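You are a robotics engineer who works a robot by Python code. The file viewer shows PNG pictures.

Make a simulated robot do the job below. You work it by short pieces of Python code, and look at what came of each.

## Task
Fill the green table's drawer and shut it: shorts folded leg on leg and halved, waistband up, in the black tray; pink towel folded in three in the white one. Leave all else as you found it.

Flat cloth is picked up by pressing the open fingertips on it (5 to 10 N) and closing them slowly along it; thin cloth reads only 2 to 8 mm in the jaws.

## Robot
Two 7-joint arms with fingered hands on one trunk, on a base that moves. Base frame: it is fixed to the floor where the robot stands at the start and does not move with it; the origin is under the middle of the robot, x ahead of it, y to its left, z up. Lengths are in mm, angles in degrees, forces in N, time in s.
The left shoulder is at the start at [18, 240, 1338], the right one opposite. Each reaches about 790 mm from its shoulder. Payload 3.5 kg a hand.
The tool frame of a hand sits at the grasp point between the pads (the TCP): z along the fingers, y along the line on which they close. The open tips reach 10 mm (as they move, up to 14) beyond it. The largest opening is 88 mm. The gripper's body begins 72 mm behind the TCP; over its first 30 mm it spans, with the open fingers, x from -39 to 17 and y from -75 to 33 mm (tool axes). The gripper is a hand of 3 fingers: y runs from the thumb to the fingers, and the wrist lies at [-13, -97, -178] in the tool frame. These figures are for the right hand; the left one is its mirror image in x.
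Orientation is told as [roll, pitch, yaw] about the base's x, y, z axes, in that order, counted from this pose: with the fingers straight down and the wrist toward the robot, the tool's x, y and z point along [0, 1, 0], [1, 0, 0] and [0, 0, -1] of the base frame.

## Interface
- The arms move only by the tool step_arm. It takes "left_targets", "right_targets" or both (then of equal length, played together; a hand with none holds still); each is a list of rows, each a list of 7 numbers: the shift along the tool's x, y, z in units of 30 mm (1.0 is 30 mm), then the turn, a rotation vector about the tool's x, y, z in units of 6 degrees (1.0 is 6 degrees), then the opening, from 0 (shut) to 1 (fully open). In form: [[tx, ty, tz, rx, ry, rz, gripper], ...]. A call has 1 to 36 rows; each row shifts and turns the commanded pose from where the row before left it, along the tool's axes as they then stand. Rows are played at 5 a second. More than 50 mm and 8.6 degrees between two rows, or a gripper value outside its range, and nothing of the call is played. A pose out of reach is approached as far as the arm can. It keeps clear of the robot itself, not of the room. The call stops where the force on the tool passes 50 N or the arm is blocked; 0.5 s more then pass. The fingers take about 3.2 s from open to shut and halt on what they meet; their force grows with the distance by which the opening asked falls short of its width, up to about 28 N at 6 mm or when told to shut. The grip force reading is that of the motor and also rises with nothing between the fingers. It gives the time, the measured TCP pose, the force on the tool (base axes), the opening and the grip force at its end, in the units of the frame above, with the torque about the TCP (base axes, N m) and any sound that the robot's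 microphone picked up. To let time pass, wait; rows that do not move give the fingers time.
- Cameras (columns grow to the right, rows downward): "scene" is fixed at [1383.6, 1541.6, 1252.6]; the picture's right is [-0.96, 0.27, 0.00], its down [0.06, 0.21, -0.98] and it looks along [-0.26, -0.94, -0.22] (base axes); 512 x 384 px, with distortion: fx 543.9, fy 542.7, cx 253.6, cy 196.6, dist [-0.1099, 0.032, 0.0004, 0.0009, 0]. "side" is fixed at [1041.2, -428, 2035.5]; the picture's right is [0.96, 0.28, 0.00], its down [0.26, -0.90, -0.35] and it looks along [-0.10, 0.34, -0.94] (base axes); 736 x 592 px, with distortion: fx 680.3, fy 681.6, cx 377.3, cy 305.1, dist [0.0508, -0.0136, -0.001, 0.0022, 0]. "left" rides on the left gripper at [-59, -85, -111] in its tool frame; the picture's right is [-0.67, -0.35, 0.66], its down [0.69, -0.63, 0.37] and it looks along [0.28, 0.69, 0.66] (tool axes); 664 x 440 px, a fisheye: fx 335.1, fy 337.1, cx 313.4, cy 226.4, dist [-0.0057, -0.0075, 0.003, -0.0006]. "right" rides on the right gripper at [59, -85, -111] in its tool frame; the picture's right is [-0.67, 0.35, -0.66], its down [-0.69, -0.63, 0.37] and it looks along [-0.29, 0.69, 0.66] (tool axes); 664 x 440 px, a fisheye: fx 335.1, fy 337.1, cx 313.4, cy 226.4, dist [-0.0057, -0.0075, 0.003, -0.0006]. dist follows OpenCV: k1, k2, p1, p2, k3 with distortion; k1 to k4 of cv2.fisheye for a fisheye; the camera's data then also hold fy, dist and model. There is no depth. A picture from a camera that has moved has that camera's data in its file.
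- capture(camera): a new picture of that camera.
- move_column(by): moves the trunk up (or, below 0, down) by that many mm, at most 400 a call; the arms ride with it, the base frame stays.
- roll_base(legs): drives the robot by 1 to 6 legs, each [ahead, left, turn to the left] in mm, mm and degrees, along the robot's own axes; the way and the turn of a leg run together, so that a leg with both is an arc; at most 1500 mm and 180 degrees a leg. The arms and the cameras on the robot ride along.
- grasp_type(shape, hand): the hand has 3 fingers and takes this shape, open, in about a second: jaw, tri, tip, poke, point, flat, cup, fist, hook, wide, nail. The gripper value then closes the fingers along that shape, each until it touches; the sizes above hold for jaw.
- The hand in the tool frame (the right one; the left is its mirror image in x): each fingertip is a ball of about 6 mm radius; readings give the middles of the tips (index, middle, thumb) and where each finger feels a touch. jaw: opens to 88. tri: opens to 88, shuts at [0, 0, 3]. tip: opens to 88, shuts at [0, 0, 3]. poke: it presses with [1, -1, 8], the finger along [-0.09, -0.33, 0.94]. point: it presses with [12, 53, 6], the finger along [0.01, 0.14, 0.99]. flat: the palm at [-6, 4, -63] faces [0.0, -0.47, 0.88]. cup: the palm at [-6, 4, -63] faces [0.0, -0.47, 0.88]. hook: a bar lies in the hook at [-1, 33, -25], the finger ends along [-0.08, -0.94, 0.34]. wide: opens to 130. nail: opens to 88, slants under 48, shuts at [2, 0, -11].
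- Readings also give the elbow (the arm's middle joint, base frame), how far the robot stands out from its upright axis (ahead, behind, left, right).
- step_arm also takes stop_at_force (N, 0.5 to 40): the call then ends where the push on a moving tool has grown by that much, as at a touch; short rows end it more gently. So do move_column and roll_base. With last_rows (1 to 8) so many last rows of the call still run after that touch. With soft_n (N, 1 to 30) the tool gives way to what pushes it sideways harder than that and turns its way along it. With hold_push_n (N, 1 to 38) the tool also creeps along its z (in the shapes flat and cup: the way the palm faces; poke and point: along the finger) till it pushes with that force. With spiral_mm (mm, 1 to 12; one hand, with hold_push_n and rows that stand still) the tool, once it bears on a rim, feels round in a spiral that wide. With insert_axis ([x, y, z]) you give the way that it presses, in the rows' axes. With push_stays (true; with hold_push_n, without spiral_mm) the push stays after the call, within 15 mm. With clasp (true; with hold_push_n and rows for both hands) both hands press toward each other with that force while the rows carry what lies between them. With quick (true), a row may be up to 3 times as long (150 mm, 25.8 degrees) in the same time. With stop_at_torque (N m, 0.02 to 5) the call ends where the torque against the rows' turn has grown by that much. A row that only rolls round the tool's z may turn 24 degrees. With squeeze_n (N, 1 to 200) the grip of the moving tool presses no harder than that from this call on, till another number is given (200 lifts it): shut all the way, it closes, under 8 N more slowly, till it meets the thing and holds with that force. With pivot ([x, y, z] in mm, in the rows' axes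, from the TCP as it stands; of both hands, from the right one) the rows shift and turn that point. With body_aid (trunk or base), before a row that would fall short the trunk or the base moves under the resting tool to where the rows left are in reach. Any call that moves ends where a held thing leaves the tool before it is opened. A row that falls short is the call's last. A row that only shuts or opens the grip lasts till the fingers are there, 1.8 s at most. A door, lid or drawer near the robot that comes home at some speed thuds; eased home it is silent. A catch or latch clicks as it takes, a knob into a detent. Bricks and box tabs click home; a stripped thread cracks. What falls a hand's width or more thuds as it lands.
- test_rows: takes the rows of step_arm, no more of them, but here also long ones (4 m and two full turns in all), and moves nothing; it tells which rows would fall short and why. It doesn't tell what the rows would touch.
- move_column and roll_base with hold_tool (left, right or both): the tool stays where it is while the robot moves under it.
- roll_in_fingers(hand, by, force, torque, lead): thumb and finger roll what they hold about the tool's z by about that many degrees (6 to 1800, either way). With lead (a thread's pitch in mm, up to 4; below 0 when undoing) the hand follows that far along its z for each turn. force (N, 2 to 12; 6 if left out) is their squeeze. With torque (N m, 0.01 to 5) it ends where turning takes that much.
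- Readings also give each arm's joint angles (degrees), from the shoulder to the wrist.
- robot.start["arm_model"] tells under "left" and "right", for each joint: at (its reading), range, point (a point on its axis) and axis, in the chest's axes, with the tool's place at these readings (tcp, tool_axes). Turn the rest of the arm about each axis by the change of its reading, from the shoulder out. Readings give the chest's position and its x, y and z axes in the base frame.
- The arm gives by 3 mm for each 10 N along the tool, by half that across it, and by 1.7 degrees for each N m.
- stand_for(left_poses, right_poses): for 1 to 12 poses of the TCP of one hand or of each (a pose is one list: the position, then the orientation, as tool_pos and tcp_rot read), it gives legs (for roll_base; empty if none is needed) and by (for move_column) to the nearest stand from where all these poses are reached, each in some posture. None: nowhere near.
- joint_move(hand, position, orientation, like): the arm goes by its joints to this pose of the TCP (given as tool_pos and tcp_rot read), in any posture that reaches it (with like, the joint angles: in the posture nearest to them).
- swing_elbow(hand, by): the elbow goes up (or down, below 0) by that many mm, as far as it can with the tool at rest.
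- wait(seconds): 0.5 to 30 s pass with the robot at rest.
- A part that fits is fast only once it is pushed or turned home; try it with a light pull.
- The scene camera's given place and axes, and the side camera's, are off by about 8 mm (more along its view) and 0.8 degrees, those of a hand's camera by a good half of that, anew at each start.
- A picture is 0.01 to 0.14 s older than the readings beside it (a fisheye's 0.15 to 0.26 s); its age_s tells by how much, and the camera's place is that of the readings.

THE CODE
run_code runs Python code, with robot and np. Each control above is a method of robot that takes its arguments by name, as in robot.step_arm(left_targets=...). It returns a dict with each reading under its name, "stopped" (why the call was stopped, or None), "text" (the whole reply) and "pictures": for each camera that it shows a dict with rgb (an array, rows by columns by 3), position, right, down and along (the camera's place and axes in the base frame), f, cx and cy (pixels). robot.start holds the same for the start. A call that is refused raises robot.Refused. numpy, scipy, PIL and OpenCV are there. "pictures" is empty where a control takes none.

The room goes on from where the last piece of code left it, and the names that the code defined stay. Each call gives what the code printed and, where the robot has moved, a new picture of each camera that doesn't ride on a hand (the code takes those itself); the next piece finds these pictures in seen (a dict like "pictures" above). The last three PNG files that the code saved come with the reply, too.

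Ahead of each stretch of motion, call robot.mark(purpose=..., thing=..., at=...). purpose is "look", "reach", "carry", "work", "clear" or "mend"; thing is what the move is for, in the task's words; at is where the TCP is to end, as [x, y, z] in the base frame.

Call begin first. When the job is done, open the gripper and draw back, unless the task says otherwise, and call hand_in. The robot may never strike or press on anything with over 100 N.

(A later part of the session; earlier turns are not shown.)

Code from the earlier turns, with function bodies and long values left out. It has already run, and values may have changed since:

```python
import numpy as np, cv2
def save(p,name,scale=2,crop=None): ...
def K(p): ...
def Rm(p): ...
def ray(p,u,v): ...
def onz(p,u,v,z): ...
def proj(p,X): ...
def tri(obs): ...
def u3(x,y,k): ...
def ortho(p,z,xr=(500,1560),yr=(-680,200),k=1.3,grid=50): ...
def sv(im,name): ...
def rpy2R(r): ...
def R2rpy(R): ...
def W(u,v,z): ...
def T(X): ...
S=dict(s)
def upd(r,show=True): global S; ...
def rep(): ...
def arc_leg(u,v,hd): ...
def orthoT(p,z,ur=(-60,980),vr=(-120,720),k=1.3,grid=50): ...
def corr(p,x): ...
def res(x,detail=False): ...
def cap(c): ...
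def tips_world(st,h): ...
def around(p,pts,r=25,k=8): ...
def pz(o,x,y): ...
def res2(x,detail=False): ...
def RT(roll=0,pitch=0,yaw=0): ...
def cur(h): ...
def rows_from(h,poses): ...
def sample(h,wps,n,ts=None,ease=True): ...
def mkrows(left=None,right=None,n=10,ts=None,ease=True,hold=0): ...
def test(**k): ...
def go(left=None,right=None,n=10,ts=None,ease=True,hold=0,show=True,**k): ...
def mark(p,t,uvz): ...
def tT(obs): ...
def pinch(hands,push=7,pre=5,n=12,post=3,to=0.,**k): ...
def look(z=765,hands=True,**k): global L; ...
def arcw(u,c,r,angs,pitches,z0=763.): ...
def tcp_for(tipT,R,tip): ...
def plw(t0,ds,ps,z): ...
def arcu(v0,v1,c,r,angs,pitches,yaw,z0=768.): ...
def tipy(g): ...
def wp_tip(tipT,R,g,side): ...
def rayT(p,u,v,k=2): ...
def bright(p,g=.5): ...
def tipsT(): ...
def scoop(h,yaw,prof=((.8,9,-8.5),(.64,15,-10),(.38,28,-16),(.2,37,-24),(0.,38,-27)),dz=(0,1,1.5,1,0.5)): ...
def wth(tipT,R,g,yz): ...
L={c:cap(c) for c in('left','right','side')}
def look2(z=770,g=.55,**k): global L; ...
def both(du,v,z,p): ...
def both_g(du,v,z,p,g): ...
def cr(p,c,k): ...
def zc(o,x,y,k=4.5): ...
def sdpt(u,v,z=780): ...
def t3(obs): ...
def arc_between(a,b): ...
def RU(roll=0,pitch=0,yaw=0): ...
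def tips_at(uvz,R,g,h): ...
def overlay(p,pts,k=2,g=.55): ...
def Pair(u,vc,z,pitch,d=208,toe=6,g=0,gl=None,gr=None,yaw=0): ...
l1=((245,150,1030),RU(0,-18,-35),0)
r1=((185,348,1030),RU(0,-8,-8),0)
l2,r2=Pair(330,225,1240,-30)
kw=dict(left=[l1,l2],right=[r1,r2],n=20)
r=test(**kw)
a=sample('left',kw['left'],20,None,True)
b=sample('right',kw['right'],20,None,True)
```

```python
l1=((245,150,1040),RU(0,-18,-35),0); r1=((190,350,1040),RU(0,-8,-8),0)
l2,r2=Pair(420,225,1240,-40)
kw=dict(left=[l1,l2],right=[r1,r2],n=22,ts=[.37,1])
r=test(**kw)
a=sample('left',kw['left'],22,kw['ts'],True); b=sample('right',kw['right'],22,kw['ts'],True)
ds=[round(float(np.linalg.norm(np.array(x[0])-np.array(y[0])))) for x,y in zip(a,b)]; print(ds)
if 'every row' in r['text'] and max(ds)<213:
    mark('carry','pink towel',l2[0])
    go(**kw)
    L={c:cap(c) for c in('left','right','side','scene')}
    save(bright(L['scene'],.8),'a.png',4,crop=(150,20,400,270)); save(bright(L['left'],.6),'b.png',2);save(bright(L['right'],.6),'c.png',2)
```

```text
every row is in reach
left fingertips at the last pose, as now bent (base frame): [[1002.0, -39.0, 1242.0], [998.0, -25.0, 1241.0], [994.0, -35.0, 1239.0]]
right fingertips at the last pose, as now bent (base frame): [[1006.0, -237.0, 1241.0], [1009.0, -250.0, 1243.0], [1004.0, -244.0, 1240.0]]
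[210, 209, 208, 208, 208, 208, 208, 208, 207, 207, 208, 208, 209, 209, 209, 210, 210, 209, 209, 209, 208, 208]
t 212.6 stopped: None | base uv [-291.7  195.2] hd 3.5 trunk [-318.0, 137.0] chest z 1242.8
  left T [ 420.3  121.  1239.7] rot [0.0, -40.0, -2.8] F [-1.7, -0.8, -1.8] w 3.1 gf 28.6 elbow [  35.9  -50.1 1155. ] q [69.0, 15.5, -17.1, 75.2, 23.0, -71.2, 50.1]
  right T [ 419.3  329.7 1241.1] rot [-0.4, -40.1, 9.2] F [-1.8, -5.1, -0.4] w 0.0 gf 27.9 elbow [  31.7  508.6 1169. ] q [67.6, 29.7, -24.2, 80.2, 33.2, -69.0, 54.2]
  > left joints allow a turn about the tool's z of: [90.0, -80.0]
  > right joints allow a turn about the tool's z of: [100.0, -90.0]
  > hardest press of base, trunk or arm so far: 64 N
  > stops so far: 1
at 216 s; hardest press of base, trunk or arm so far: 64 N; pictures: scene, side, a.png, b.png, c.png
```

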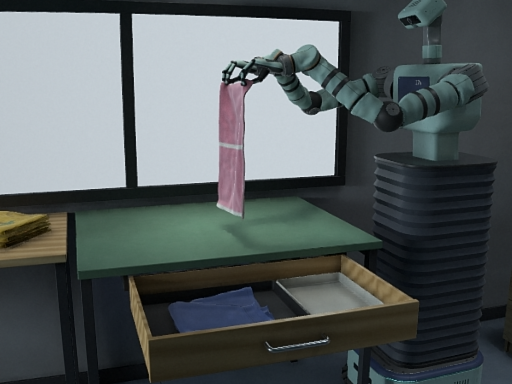

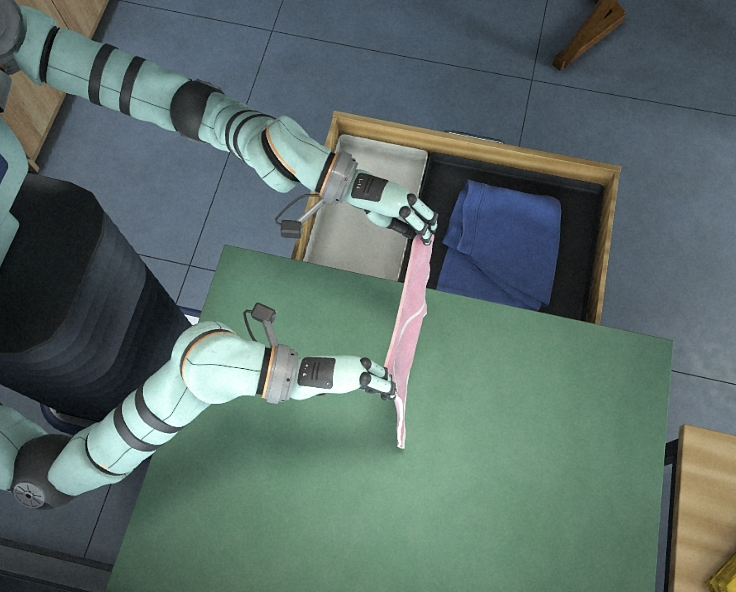

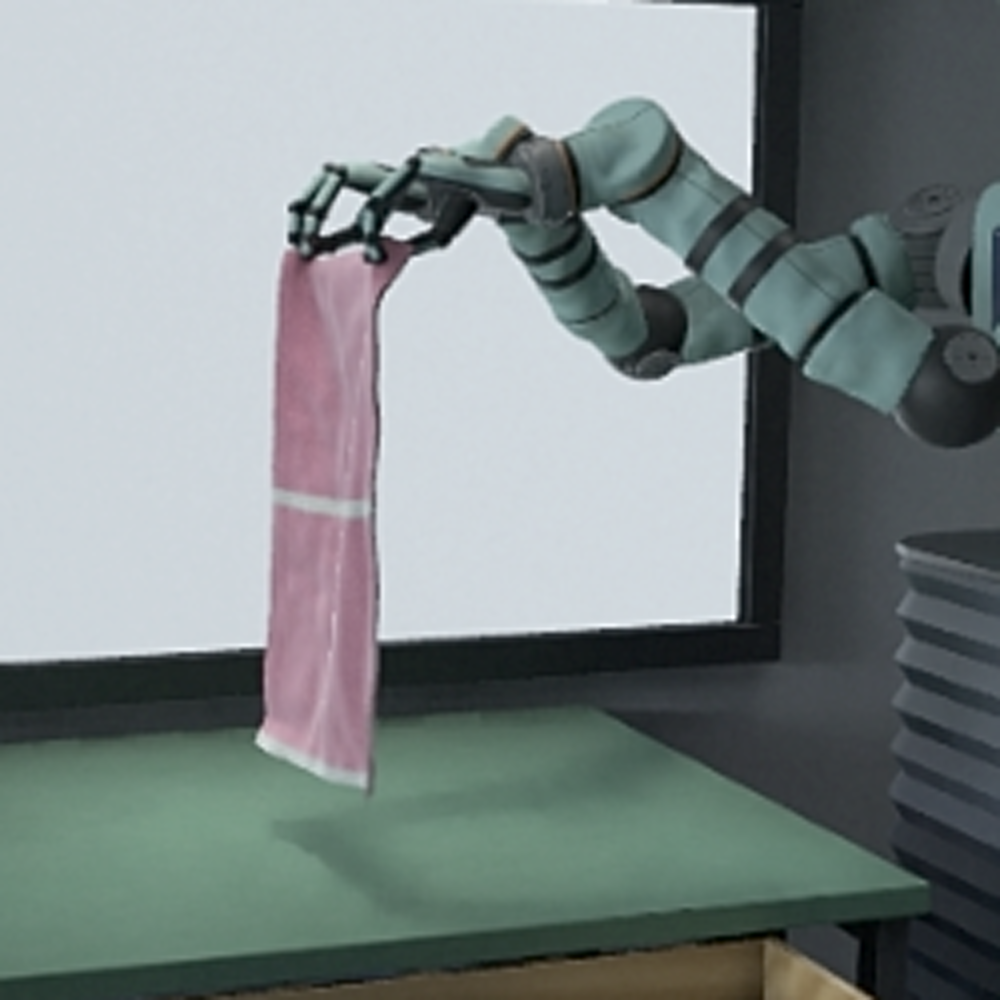

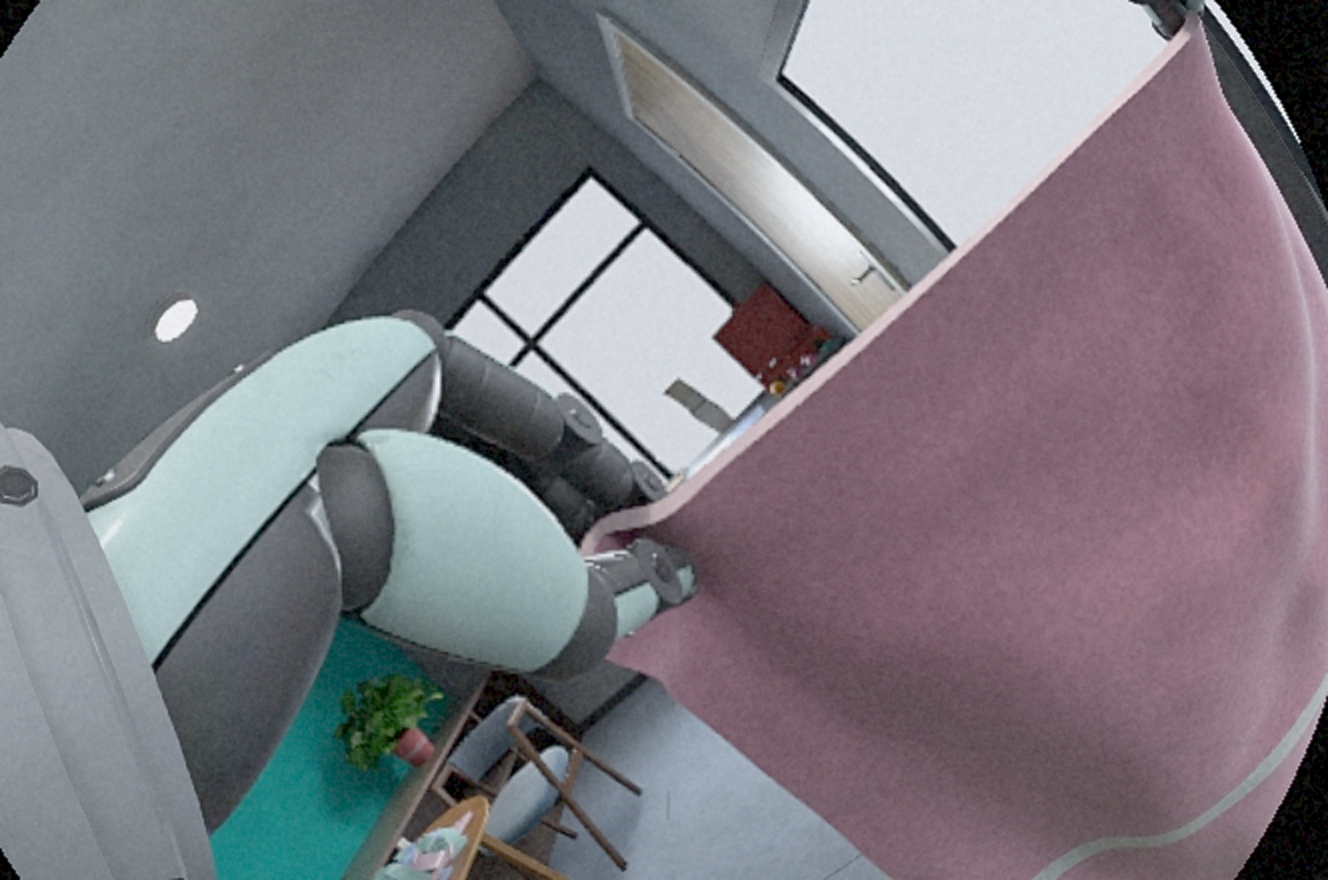

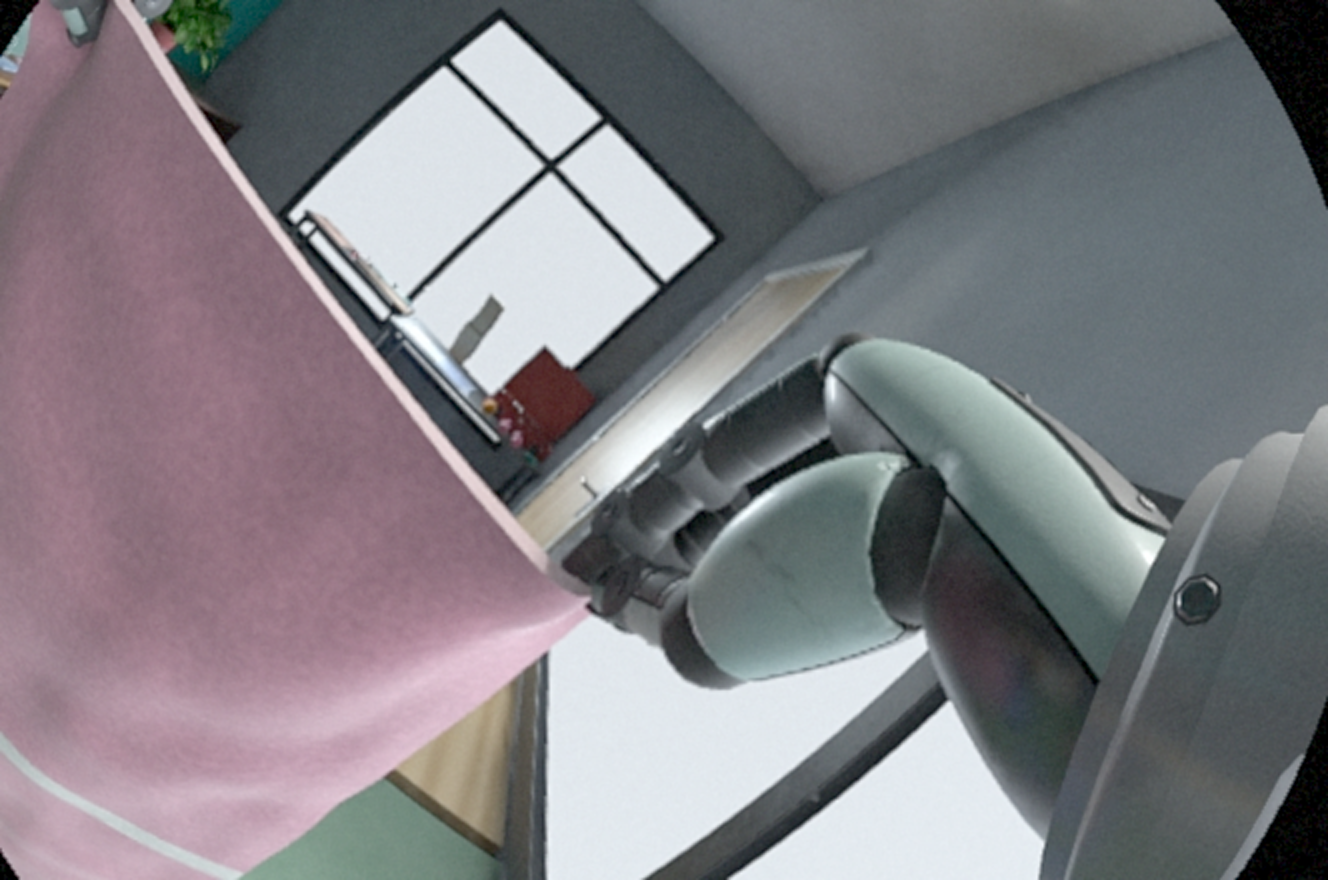

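```python
L={c:cap(c) for c in('left','right','side','scene')}
save(bright(L['scene'],.8),'a.png',6,crop=(190,50,290,230)); save(bright(L['side'],.8),'b.png',4,crop=(330,210,480,470)); save(bright(L['right'],.55),'c.png',7,crop=(230,230,380,380))
def onu(p,x,y,u):
    o,d=ray(p,x,y); a=T(o); b=T(o+d*1000); return a+(b-a)*(u-a[0])/(b[0]-a[0])
def onv(p,x,y,v):
    o,d=ray(p,x,y); a=T(o); b=T(o+d*1000); return a+(b-a)*(v-a[1])/(b[1]-a[1])
x,y=u3(257,744,4); 
print(tri([(L['scene'],150+x,20+y),(L['side'],402,448)]), T(tri([(L['scene'],150+x,20+y),(L['side'],402,448)])[0]))
x,y=u3(370,797,4); print(onv(L['scene'],150+x,20+y,85),onu(L['scene'],150+x,20+y,420))
tipsT()
```

```text
(array([1046.8, -241.2,  827.6]), [5.7, 5.7]) [461.  331.4 827.6]
[440.4  85.  839.6] [420.  152.3 821.3]
left [array([ 426.6,  128.4, 1242.1]), array([ 425. ,  113.3, 1241.2]), array([ 420.2,  123.5, 1240. ])]
right [array([ 422.1,  322.7, 1240.7]), array([ 421.8,  338.2, 1241.7]), array([ 419.9,  331.2, 1243. ])]
at 216 s; hardest press of base, trunk or arm so far: 64 N; pictures: a.png, b.png, c.png
```

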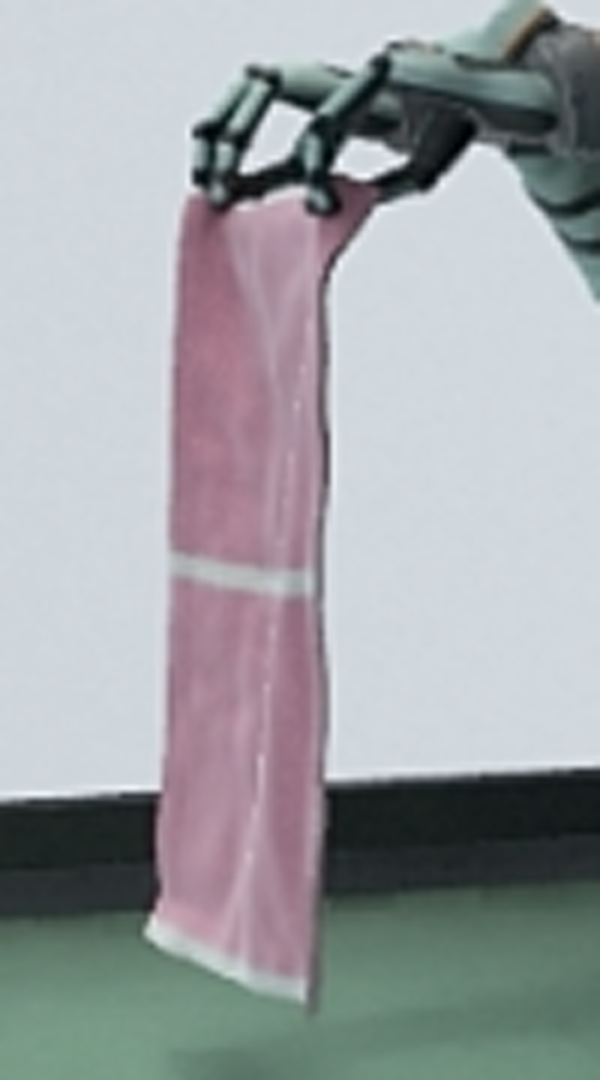

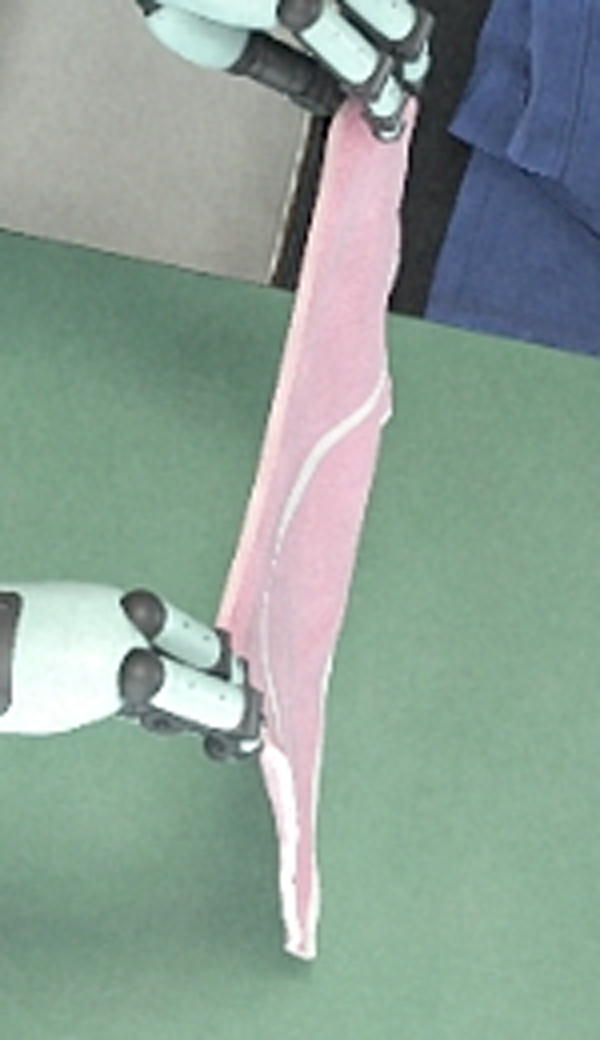

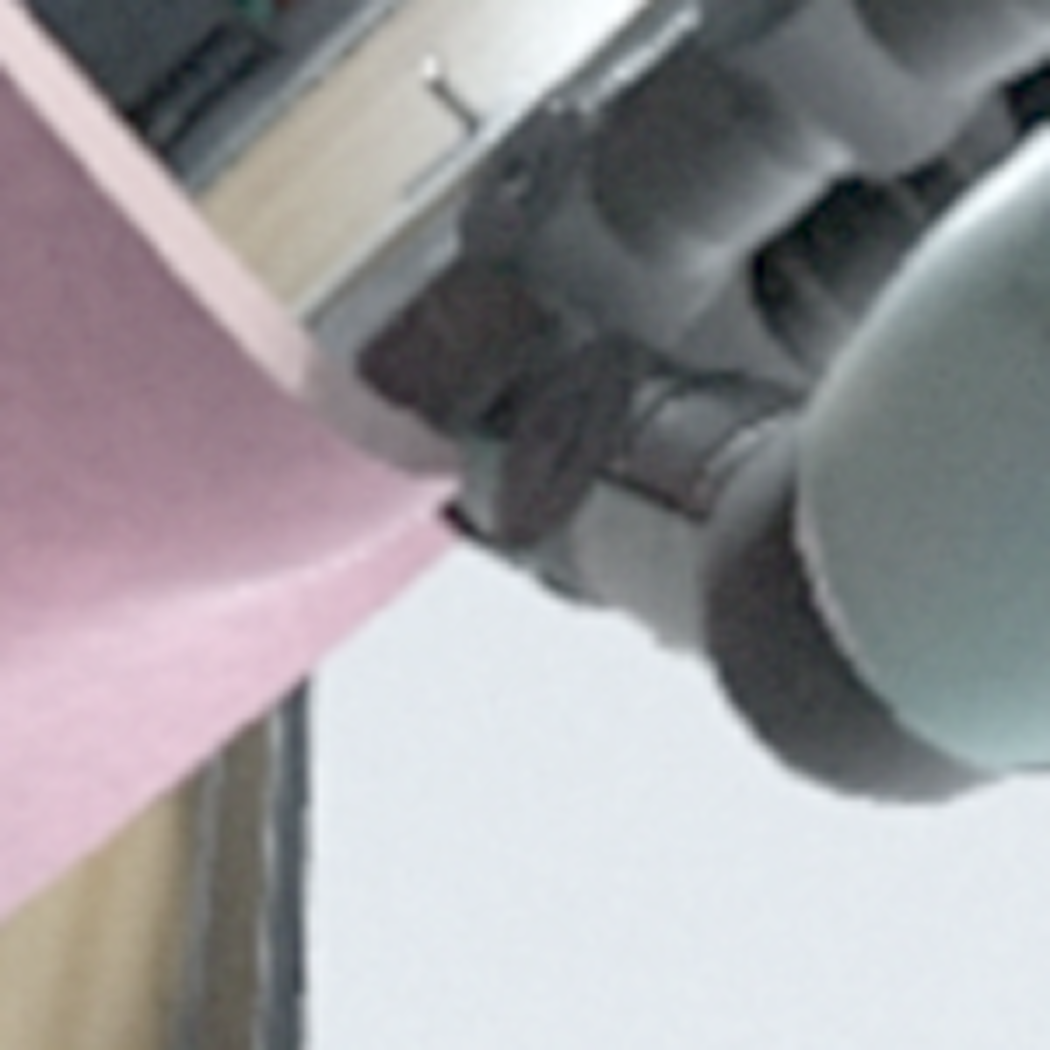

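```python
print(S['chest position'],S['chest axes'],S['stands out'])
am=robot.start['arm_model']; print(am['left'].keys() if isinstance(am['left'],dict) else type(am['left']))
def shoulder(h):
    C=np.array(S['chest position']); A=np.array(S['chest axes']); 
    j=am[h]['joints'] if 'joints' in am[h] else am[h]
    return j
print(shoulder('left'))
def pose6(w): return [float(x) for x in W(*w[0])]+[float(x) for x in R2rpy(w[1])]
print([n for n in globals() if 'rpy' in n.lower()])
```

```text
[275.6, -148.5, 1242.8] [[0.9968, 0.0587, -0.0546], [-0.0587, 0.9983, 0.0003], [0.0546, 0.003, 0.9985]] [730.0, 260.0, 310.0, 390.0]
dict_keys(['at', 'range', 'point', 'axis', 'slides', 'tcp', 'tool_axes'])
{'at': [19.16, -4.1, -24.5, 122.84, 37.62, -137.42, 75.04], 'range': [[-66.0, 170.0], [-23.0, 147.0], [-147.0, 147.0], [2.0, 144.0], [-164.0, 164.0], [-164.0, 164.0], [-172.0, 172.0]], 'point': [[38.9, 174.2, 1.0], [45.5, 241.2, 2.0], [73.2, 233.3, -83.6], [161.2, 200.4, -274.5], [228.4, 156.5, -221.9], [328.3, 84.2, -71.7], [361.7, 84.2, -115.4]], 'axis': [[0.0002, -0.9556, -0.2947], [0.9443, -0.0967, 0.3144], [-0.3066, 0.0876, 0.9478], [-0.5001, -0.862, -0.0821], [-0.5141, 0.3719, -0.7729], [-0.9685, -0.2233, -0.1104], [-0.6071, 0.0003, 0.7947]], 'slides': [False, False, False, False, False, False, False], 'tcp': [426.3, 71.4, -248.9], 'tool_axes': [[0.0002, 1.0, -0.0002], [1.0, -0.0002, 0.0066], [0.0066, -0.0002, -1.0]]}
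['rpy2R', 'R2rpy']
at 216 s; hardest press of base, trunk or arm so far: 64 N; pictures: none, as the robot has not moved
```

```python
C=np.array(S['chest position']); A=np.array(S['chest axes'])
shL=C+A.T@np.array([45.5,241.2,2.0]); shR=C+A.T@np.array([45.5,-241.2,2.0]); print(T(C),T(shL),T(shR))
def wd(w,h,dz=0,du=0):
    sx=1 if h=='right' else -1
    wr=W(*w[0])+w[1]@np.array([-13*sx,-97,-178]); sh=(shL if h=='left' else shR)
    return round(float(np.linalg.norm(T(wr)-(T(sh)+[du,0,dz]))))
for name,(l,r_) in dict(far330=Pair(330,205,771,8,d=210),far370=Pair(370,205,771,8,d=210),far400=Pair(400,205,771,8,d=210),f1=Pair(220,205,778,25),cr=Pair(90,205,900,-10),f2=Pair(100,205,785,-30)).items():
    print(name,[(wd(l,'left',dz,du),wd(r_,'right',dz,du)) for dz,du in((0,0),(-60,15),(-120,30))])
    try:
        s=robot.stand_for(left_poses=[pose6(l)],right_poses=[pose6(r_)]); print('   ',s['text'].split('\n')[:3])
    except Exception as e: print(e)
```

```text
[-303.8  195.8 1242.8] [-259.   -45.5 1242.4] [-257.6  436.9 1242.2]
far330 [(604, 599), (565, 560), (530, 525)]
    ['legs: []', 'by: -200.0']
far370 [(639, 634), (601, 596), (568, 562)]
    ['legs: []', 'by: -300.0']
far400 [(665, 661), (628, 624), (596, 591)]
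    ['legs: []', 'by: -300.0']
f1 [(552, 547), (513, 507), (479, 473)]
    ['legs: []', 'by: -200.0']
cr [(314, 307), (272, 263), (238, 227)]
    ['legs: []', 'by: 0.0']
f2 [(415, 410), (358, 352), (303, 296)]
    ['legs: []', 'by: 0.0']
at 216 s; hardest press of base, trunk or arm so far: 64 N; pictures: scene, side
```

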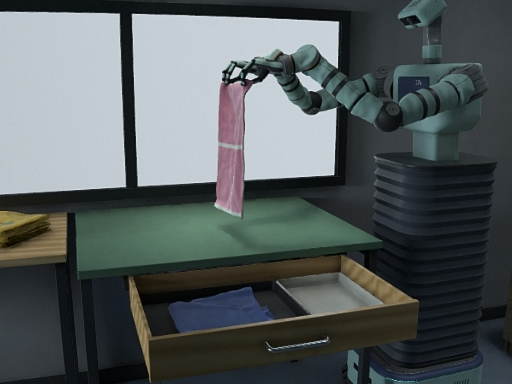

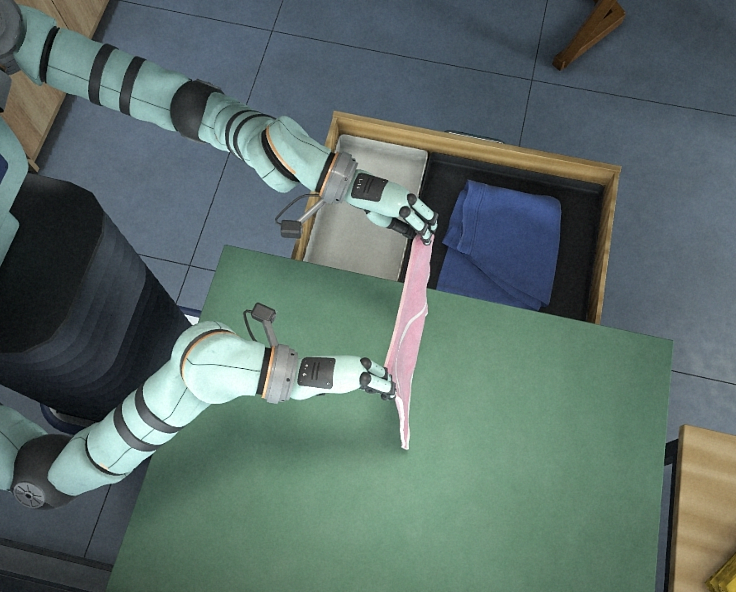

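```python
def PairT(u,z,pitch,dl=(0,0),g=0,gl=None,gr=None,vl=122,vr=327,toe=6):
    return (((u+dl[0],vl,z+dl[1]),RU(0,pitch,-toe),g if gl is None else gl),((u,vr,z),RU(0,pitch,toe),g if gr is None else gr))
mark('carry','pink towel',(420,122,1180))
upd(robot.move_column(by=-60))
wps=[PairT(365,1182,-36,(0,-8)),PairT(315,1170,-32,(0,-12)),PairT(260,1125,-27,(0,-13)),PairT(70,935,-8,(2,-13))]
kw=dict(left=[w[0] for w in wps],right=[w[1] for w in wps],n=26,ts=[55,106,177,446])
r=test(**kw)
```

```text
t 217.4 stopped: None | base uv [-291.7  195.2] hd 3.5 trunk [-258.0, 197.0] chest z 1181.0
  left T [ 420.1  121.1 1180.6] rot [0.0, -39.9, -2.8] F [0.3, -1.0, -0.8] w 3.1 gf 28.5 elbow [  38.     1.1 1062. ] q [68.5, 3.9, -0.7, 80.7, 15.6, -75.8, 36.5]
  right T [ 418.7  330.1 1182.2] rot [-0.2, -40.0, 9.2] F [-1.3, -3.4, 0.4] w 0.0 gf 28.5 elbow [  42.3  462.1 1064. ] q [65.5, 18.1, -6.8, 85.4, 28.0, -76.9, 41.4]
  > hardest press of base, trunk or arm so far: 64 N
  > stops so far: 1
right hand would fall short: row 24, 25, 26 (row 24: the arm would meet the robot's body; short by 8.0 mm and 1.0 degrees; the last pose is in reach with the trunk moved by 50.0 mm; with body_aid the robot looks for a place from which the rows are in reach)
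left fingertips at the last pose, as now bent (base frame): [[654.0, -60.0, 918.0], [652.0, -46.0, 920.0], [647.0, -57.0, 920.0]]
right fingertips at the last pose, as now bent (base frame): [[659.0, -252.0, 931.0], [661.0, -266.0, 932.0], [658.0, -260.0, 934.0]]
at 218 s; hardest press of base, trunk or arm so far: 64 N; pictures: scene, side
```

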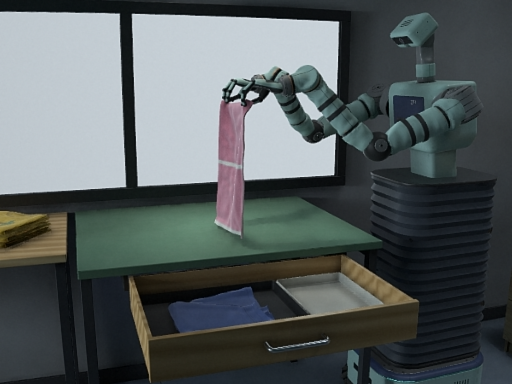

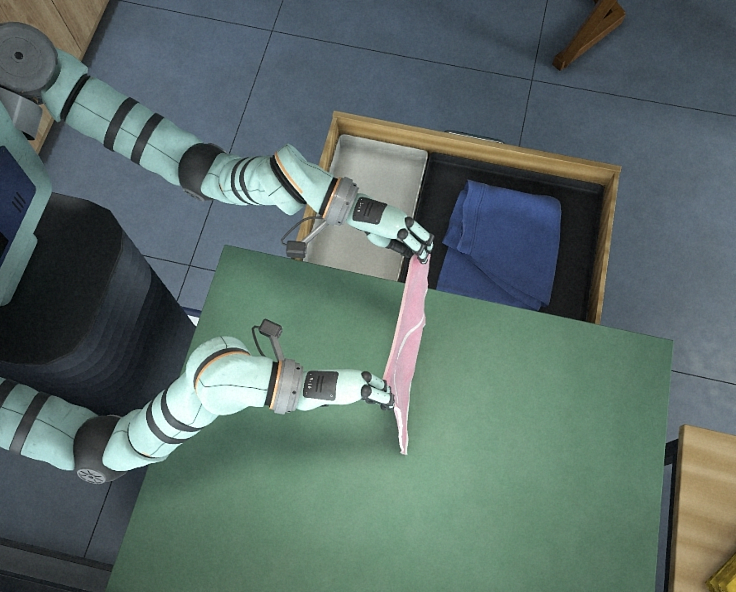

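```python
for (ue,ze,pe,toe) in [(70,935,5,6),(70,935,0,15),(85,950,0,8),(90,940,-4,10),(100,950,-8,6)]:
    wps=[PairT(365,1182,-36,(0,-8)),PairT(315,1170,-32,(0,-12)),PairT(260,1125,-25,(0,-13)),PairT(ue,ze,pe,(2,-13),toe=toe)]
    kw=dict(left=[w[0] for w in wps],right=[w[1] for w in wps],n=26,ts=[55,106,177,446])
    r=robot.test_rows(**mkrows(**kw)); print((ue,ze,pe,toe),r['text'].split('\n')[0][:200])
```

```text
(70, 935, 5, 6) every row is in reach
(70, 935, 0, 15) every row is in reach
(85, 950, 0, 8) every row is in reach
(90, 940, -4, 10) every row is in reach
(100, 950, -8, 6) every row is in reach
at 219 s; hardest press of base, trunk or arm so far: 64 N; pictures: scene, side
```

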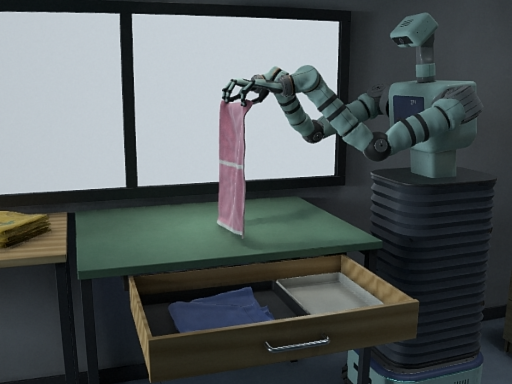

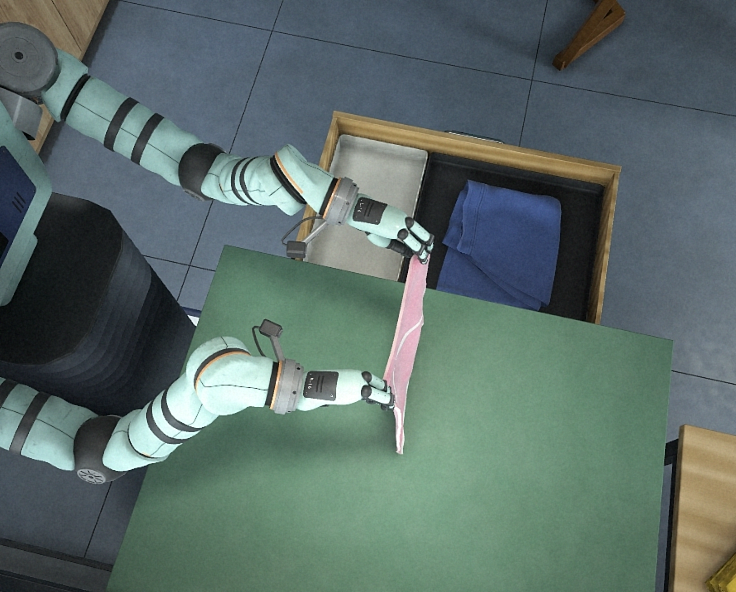

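```python
wps=[PairT(365,1182,-36,(0,-8)),PairT(315,1170,-32,(0,-12)),PairT(260,1125,-25,(0,-13)),PairT(72,933,4,(2,-13),toe=8)]
kw=dict(left=[w[0] for w in wps],right=[w[1] for w in wps],n=28,ts=[55,106,177,446])
r=test(**kw)
if 'every row' in r['text']:
    mark('work','pink towel',wps[-1][0][0])
    go(**kw)
    look2(764,ur=(-30,450),vr=(20,420),k=2.2)
```

```text
every row is in reach
left fingertips at the last pose, as now bent (base frame): [[655.0, -60.0, 915.0], [654.0, -46.0, 917.0], [649.0, -57.0, 918.0]]
right fingertips at the last pose, as now bent (base frame): [[660.0, -252.0, 929.0], [663.0, -265.0, 930.0], [661.0, -260.0, 932.0]]
t 225.1 stopped: None | base uv [-291.7  195.2] hd 3.5 trunk [-258.0, 197.0] chest z 1181.7
  left T [ 74.1 121.6 918. ] rot [-0.3, 4.0, -4.7] F [1.0, 1.1, -0.3] w 2.4 gf 28.3 elbow [-114.2  -88.5  910. ] q [26.9, 13.8, -34.1, 133.8, 68.2, -151.7, 102.2]
  right T [ 73.6 326.2 930.5] rot [-0.1, 3.9, 11.1] F [1.7, -1.7, 0.4] w 0.0 gf 27.6 elbow [-140.5  488.9  900. ] q [21.0, 14.0, -21.6, 139.7, 74.9, -157.0, 94.9]
  > left joints allow a turn about the tool's z of: [330.0, -10.0]
  > right joints allow a turn about the tool's z of: [0.0, -320.0]
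  > hardest press of base, trunk or arm so far: 64 N
  > stops so far: 1
at 225 s; hardest press of base, trunk or arm so far: 64 N; pictures: scene, side, a.png, b.png, c.png
```

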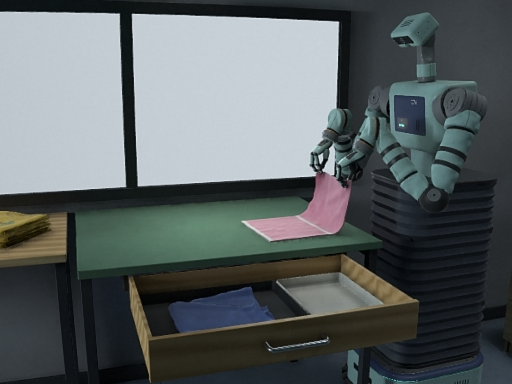

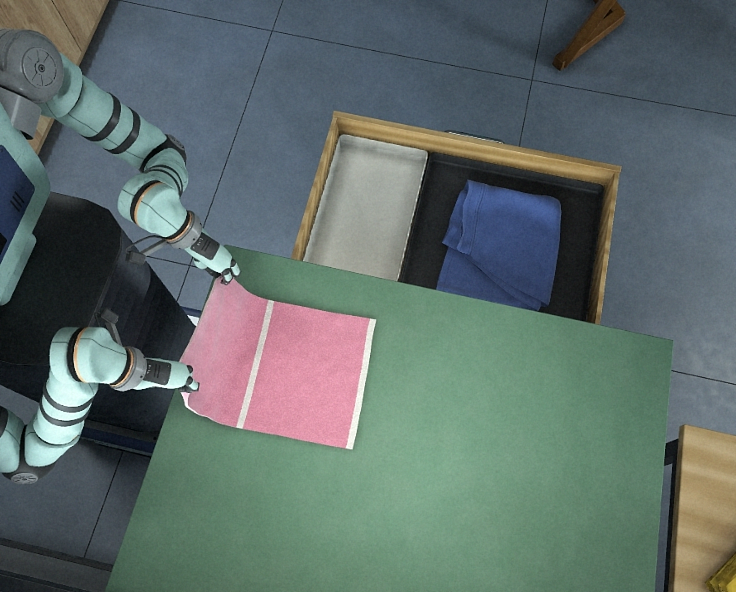

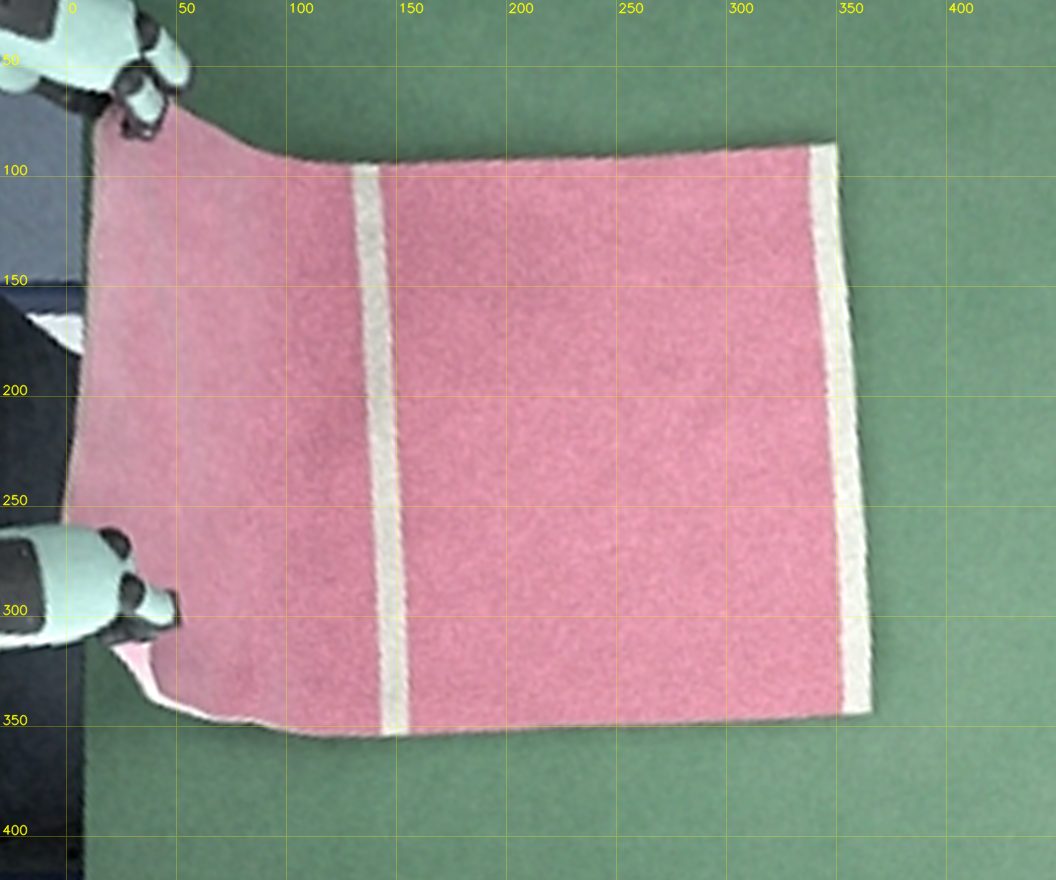

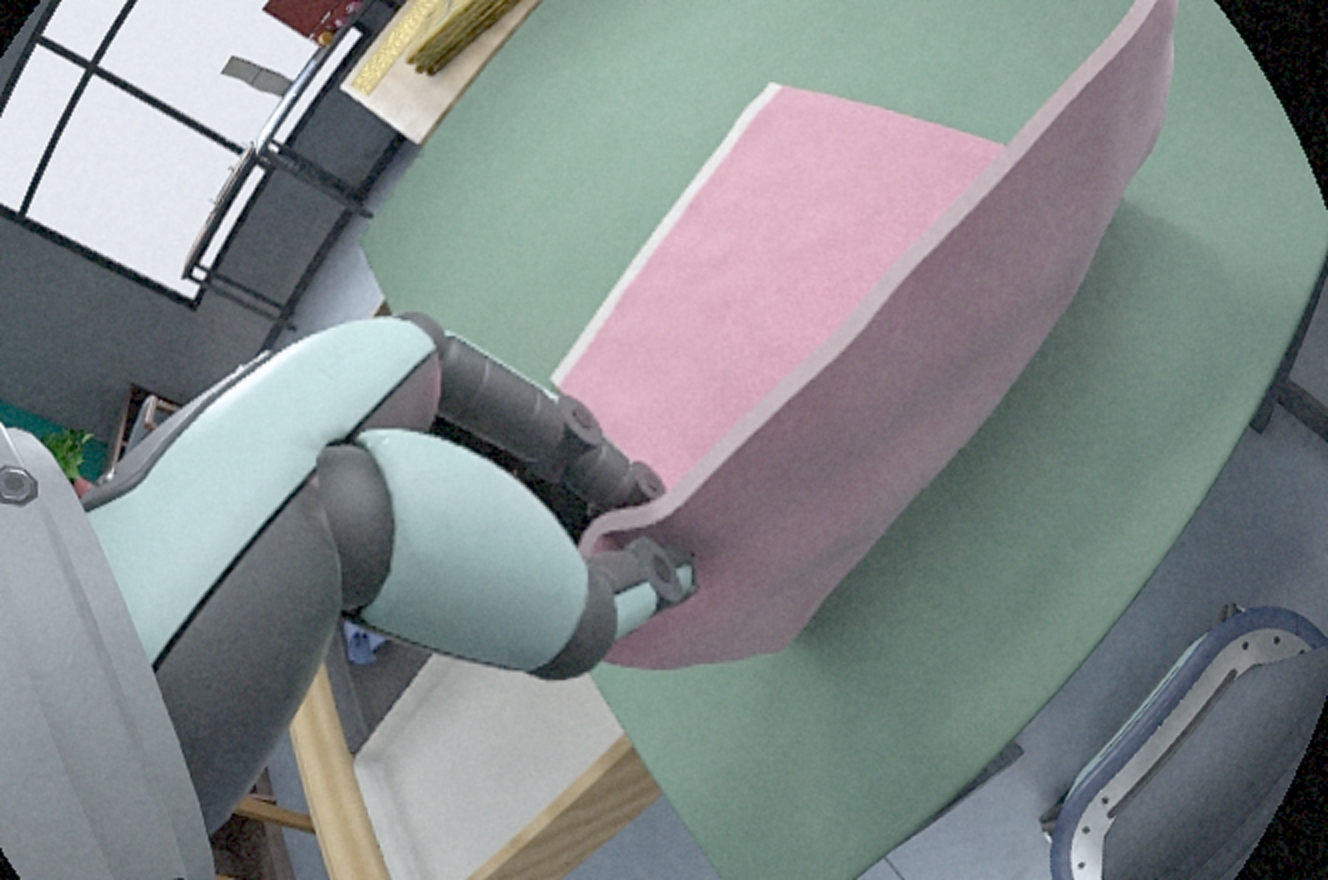

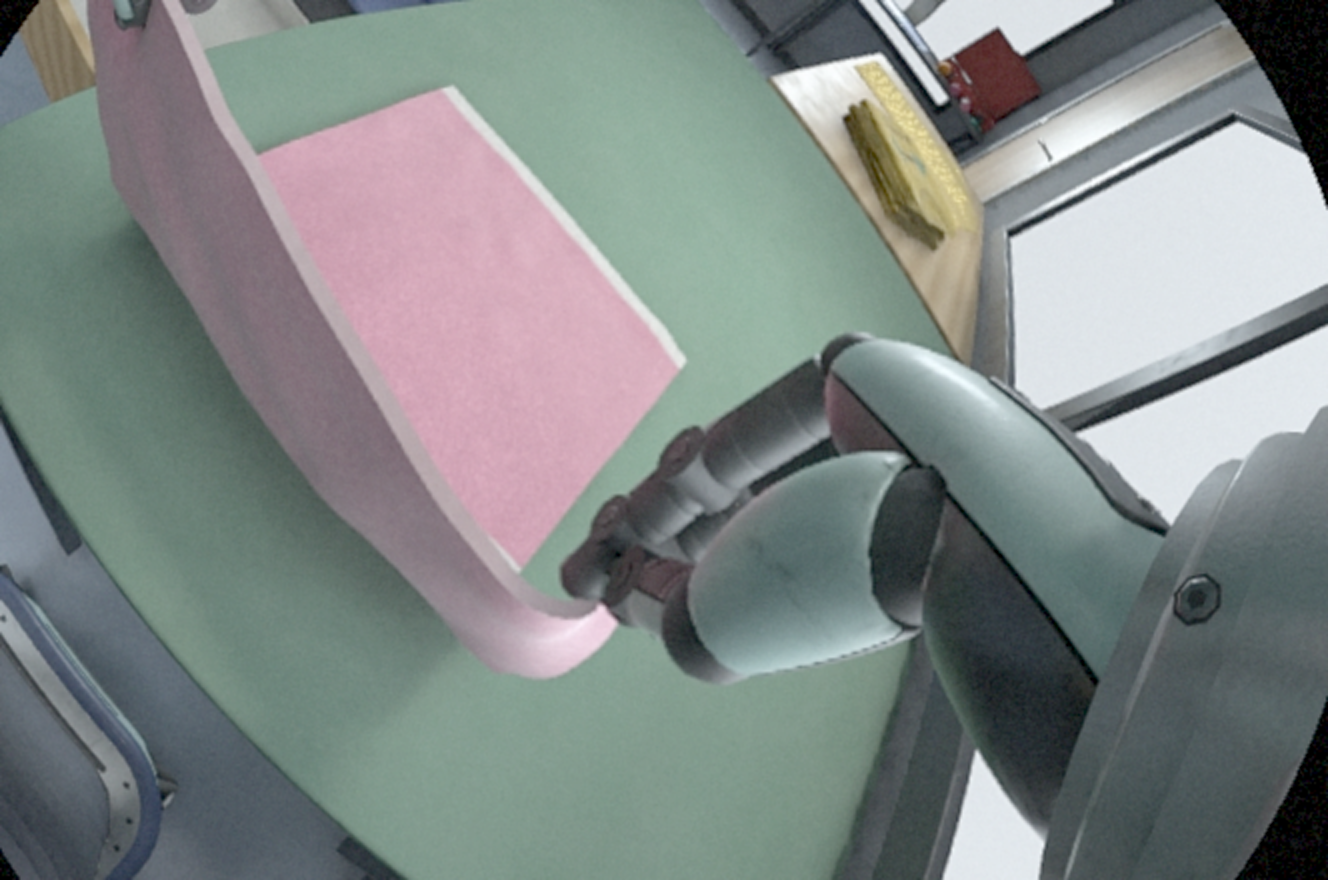

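```python
B0=np.array([350.,85.]); e_=np.array([.9986,-.052]); f_=np.array([.052,.9986])
def PT(a,b,z): q=B0-a*e_+b*f_; return (q[0],q[1],z)
def RP(pitch,toe): return RU(0,pitch,3+toe)
lw=[(PT(238,27,877),RP(10,-8),0),(PT(197,27,846),RP(16,-8),0),(PT(173,27,808),RP(20,-8),0),(PT(162,27,781),RP(22,-8),0)]
rw=[(PT(233,240,888),RP(10,6),0),(PT(188,245,855),RP(16,6),0),(PT(160,249,812),RP(20,6),0),(PT(148,251,781),RP(22,6),0)]
print(np.round([w[0] for w in lw]),np.round([w[0] for w in rw]))
kw=dict(left=lw,right=rw,n=16,ts=[70,126,177,215])
r=test(**kw)
if 'every row' in r['text']:
    mark('work','pink towel',lw[-1][0])
    go(**kw)
    look2(768,ur=(-30,450),vr=(20,420),k=2.2)
```

```text
[[114. 124. 877.]
 [155. 122. 846.]
 [179. 121. 808.]
 [190. 120. 781.]] [[130. 337. 888.]
 [175. 339. 855.]
 [203. 342. 812.]
 [215. 343. 781.]]
every row is in reach
left fingertips at the last pose, as now bent (base frame): [[771.0, -52.0, 776.0], [768.0, -38.0, 779.0], [765.0, -48.0, 781.0]]
right fingertips at the last pose, as now bent (base frame): [[800.0, -261.0, 780.0], [807.0, -274.0, 779.0], [807.0, -267.0, 782.0]]
t 228.9 stopped: None | base uv [-291.7  195.2] hd 3.5 trunk [-258.0, 197.0] chest z 1181.5
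  left T [190.5 122.7 781.3] rot [0.0, 21.7, -2.3] F [-1.0, -4.4, -0.5] w 2.4 gf 28.2 elbow [-48.5 -81.8 950. ] q [40.8, 15.3, -35.3, 84.1, 58.3, -109.1, 73.3]
  right T [215.8 342.3 781.9] rot [0.1, 22.0, 12.3] F [0.2, 6.1, 0.4] w 0.0 gf 27.9 elbow [-58.6 492.5 946. ] q [37.3, 17.9, -22.9, 82.5, 58.1, -108.1, 55.9]
  > left joints allow a turn about the tool's z of: [100.0, -90.0]
  > right joints allow a turn about the tool's z of: [100.0, -80.0]
  > hardest press of base, trunk or arm so far: 64 N
  > stops so far: 1
at 229 s; hardest press of base, trunk or arm so far: 64 N; pictures: scene, side, a.png, b.png, c.png
```

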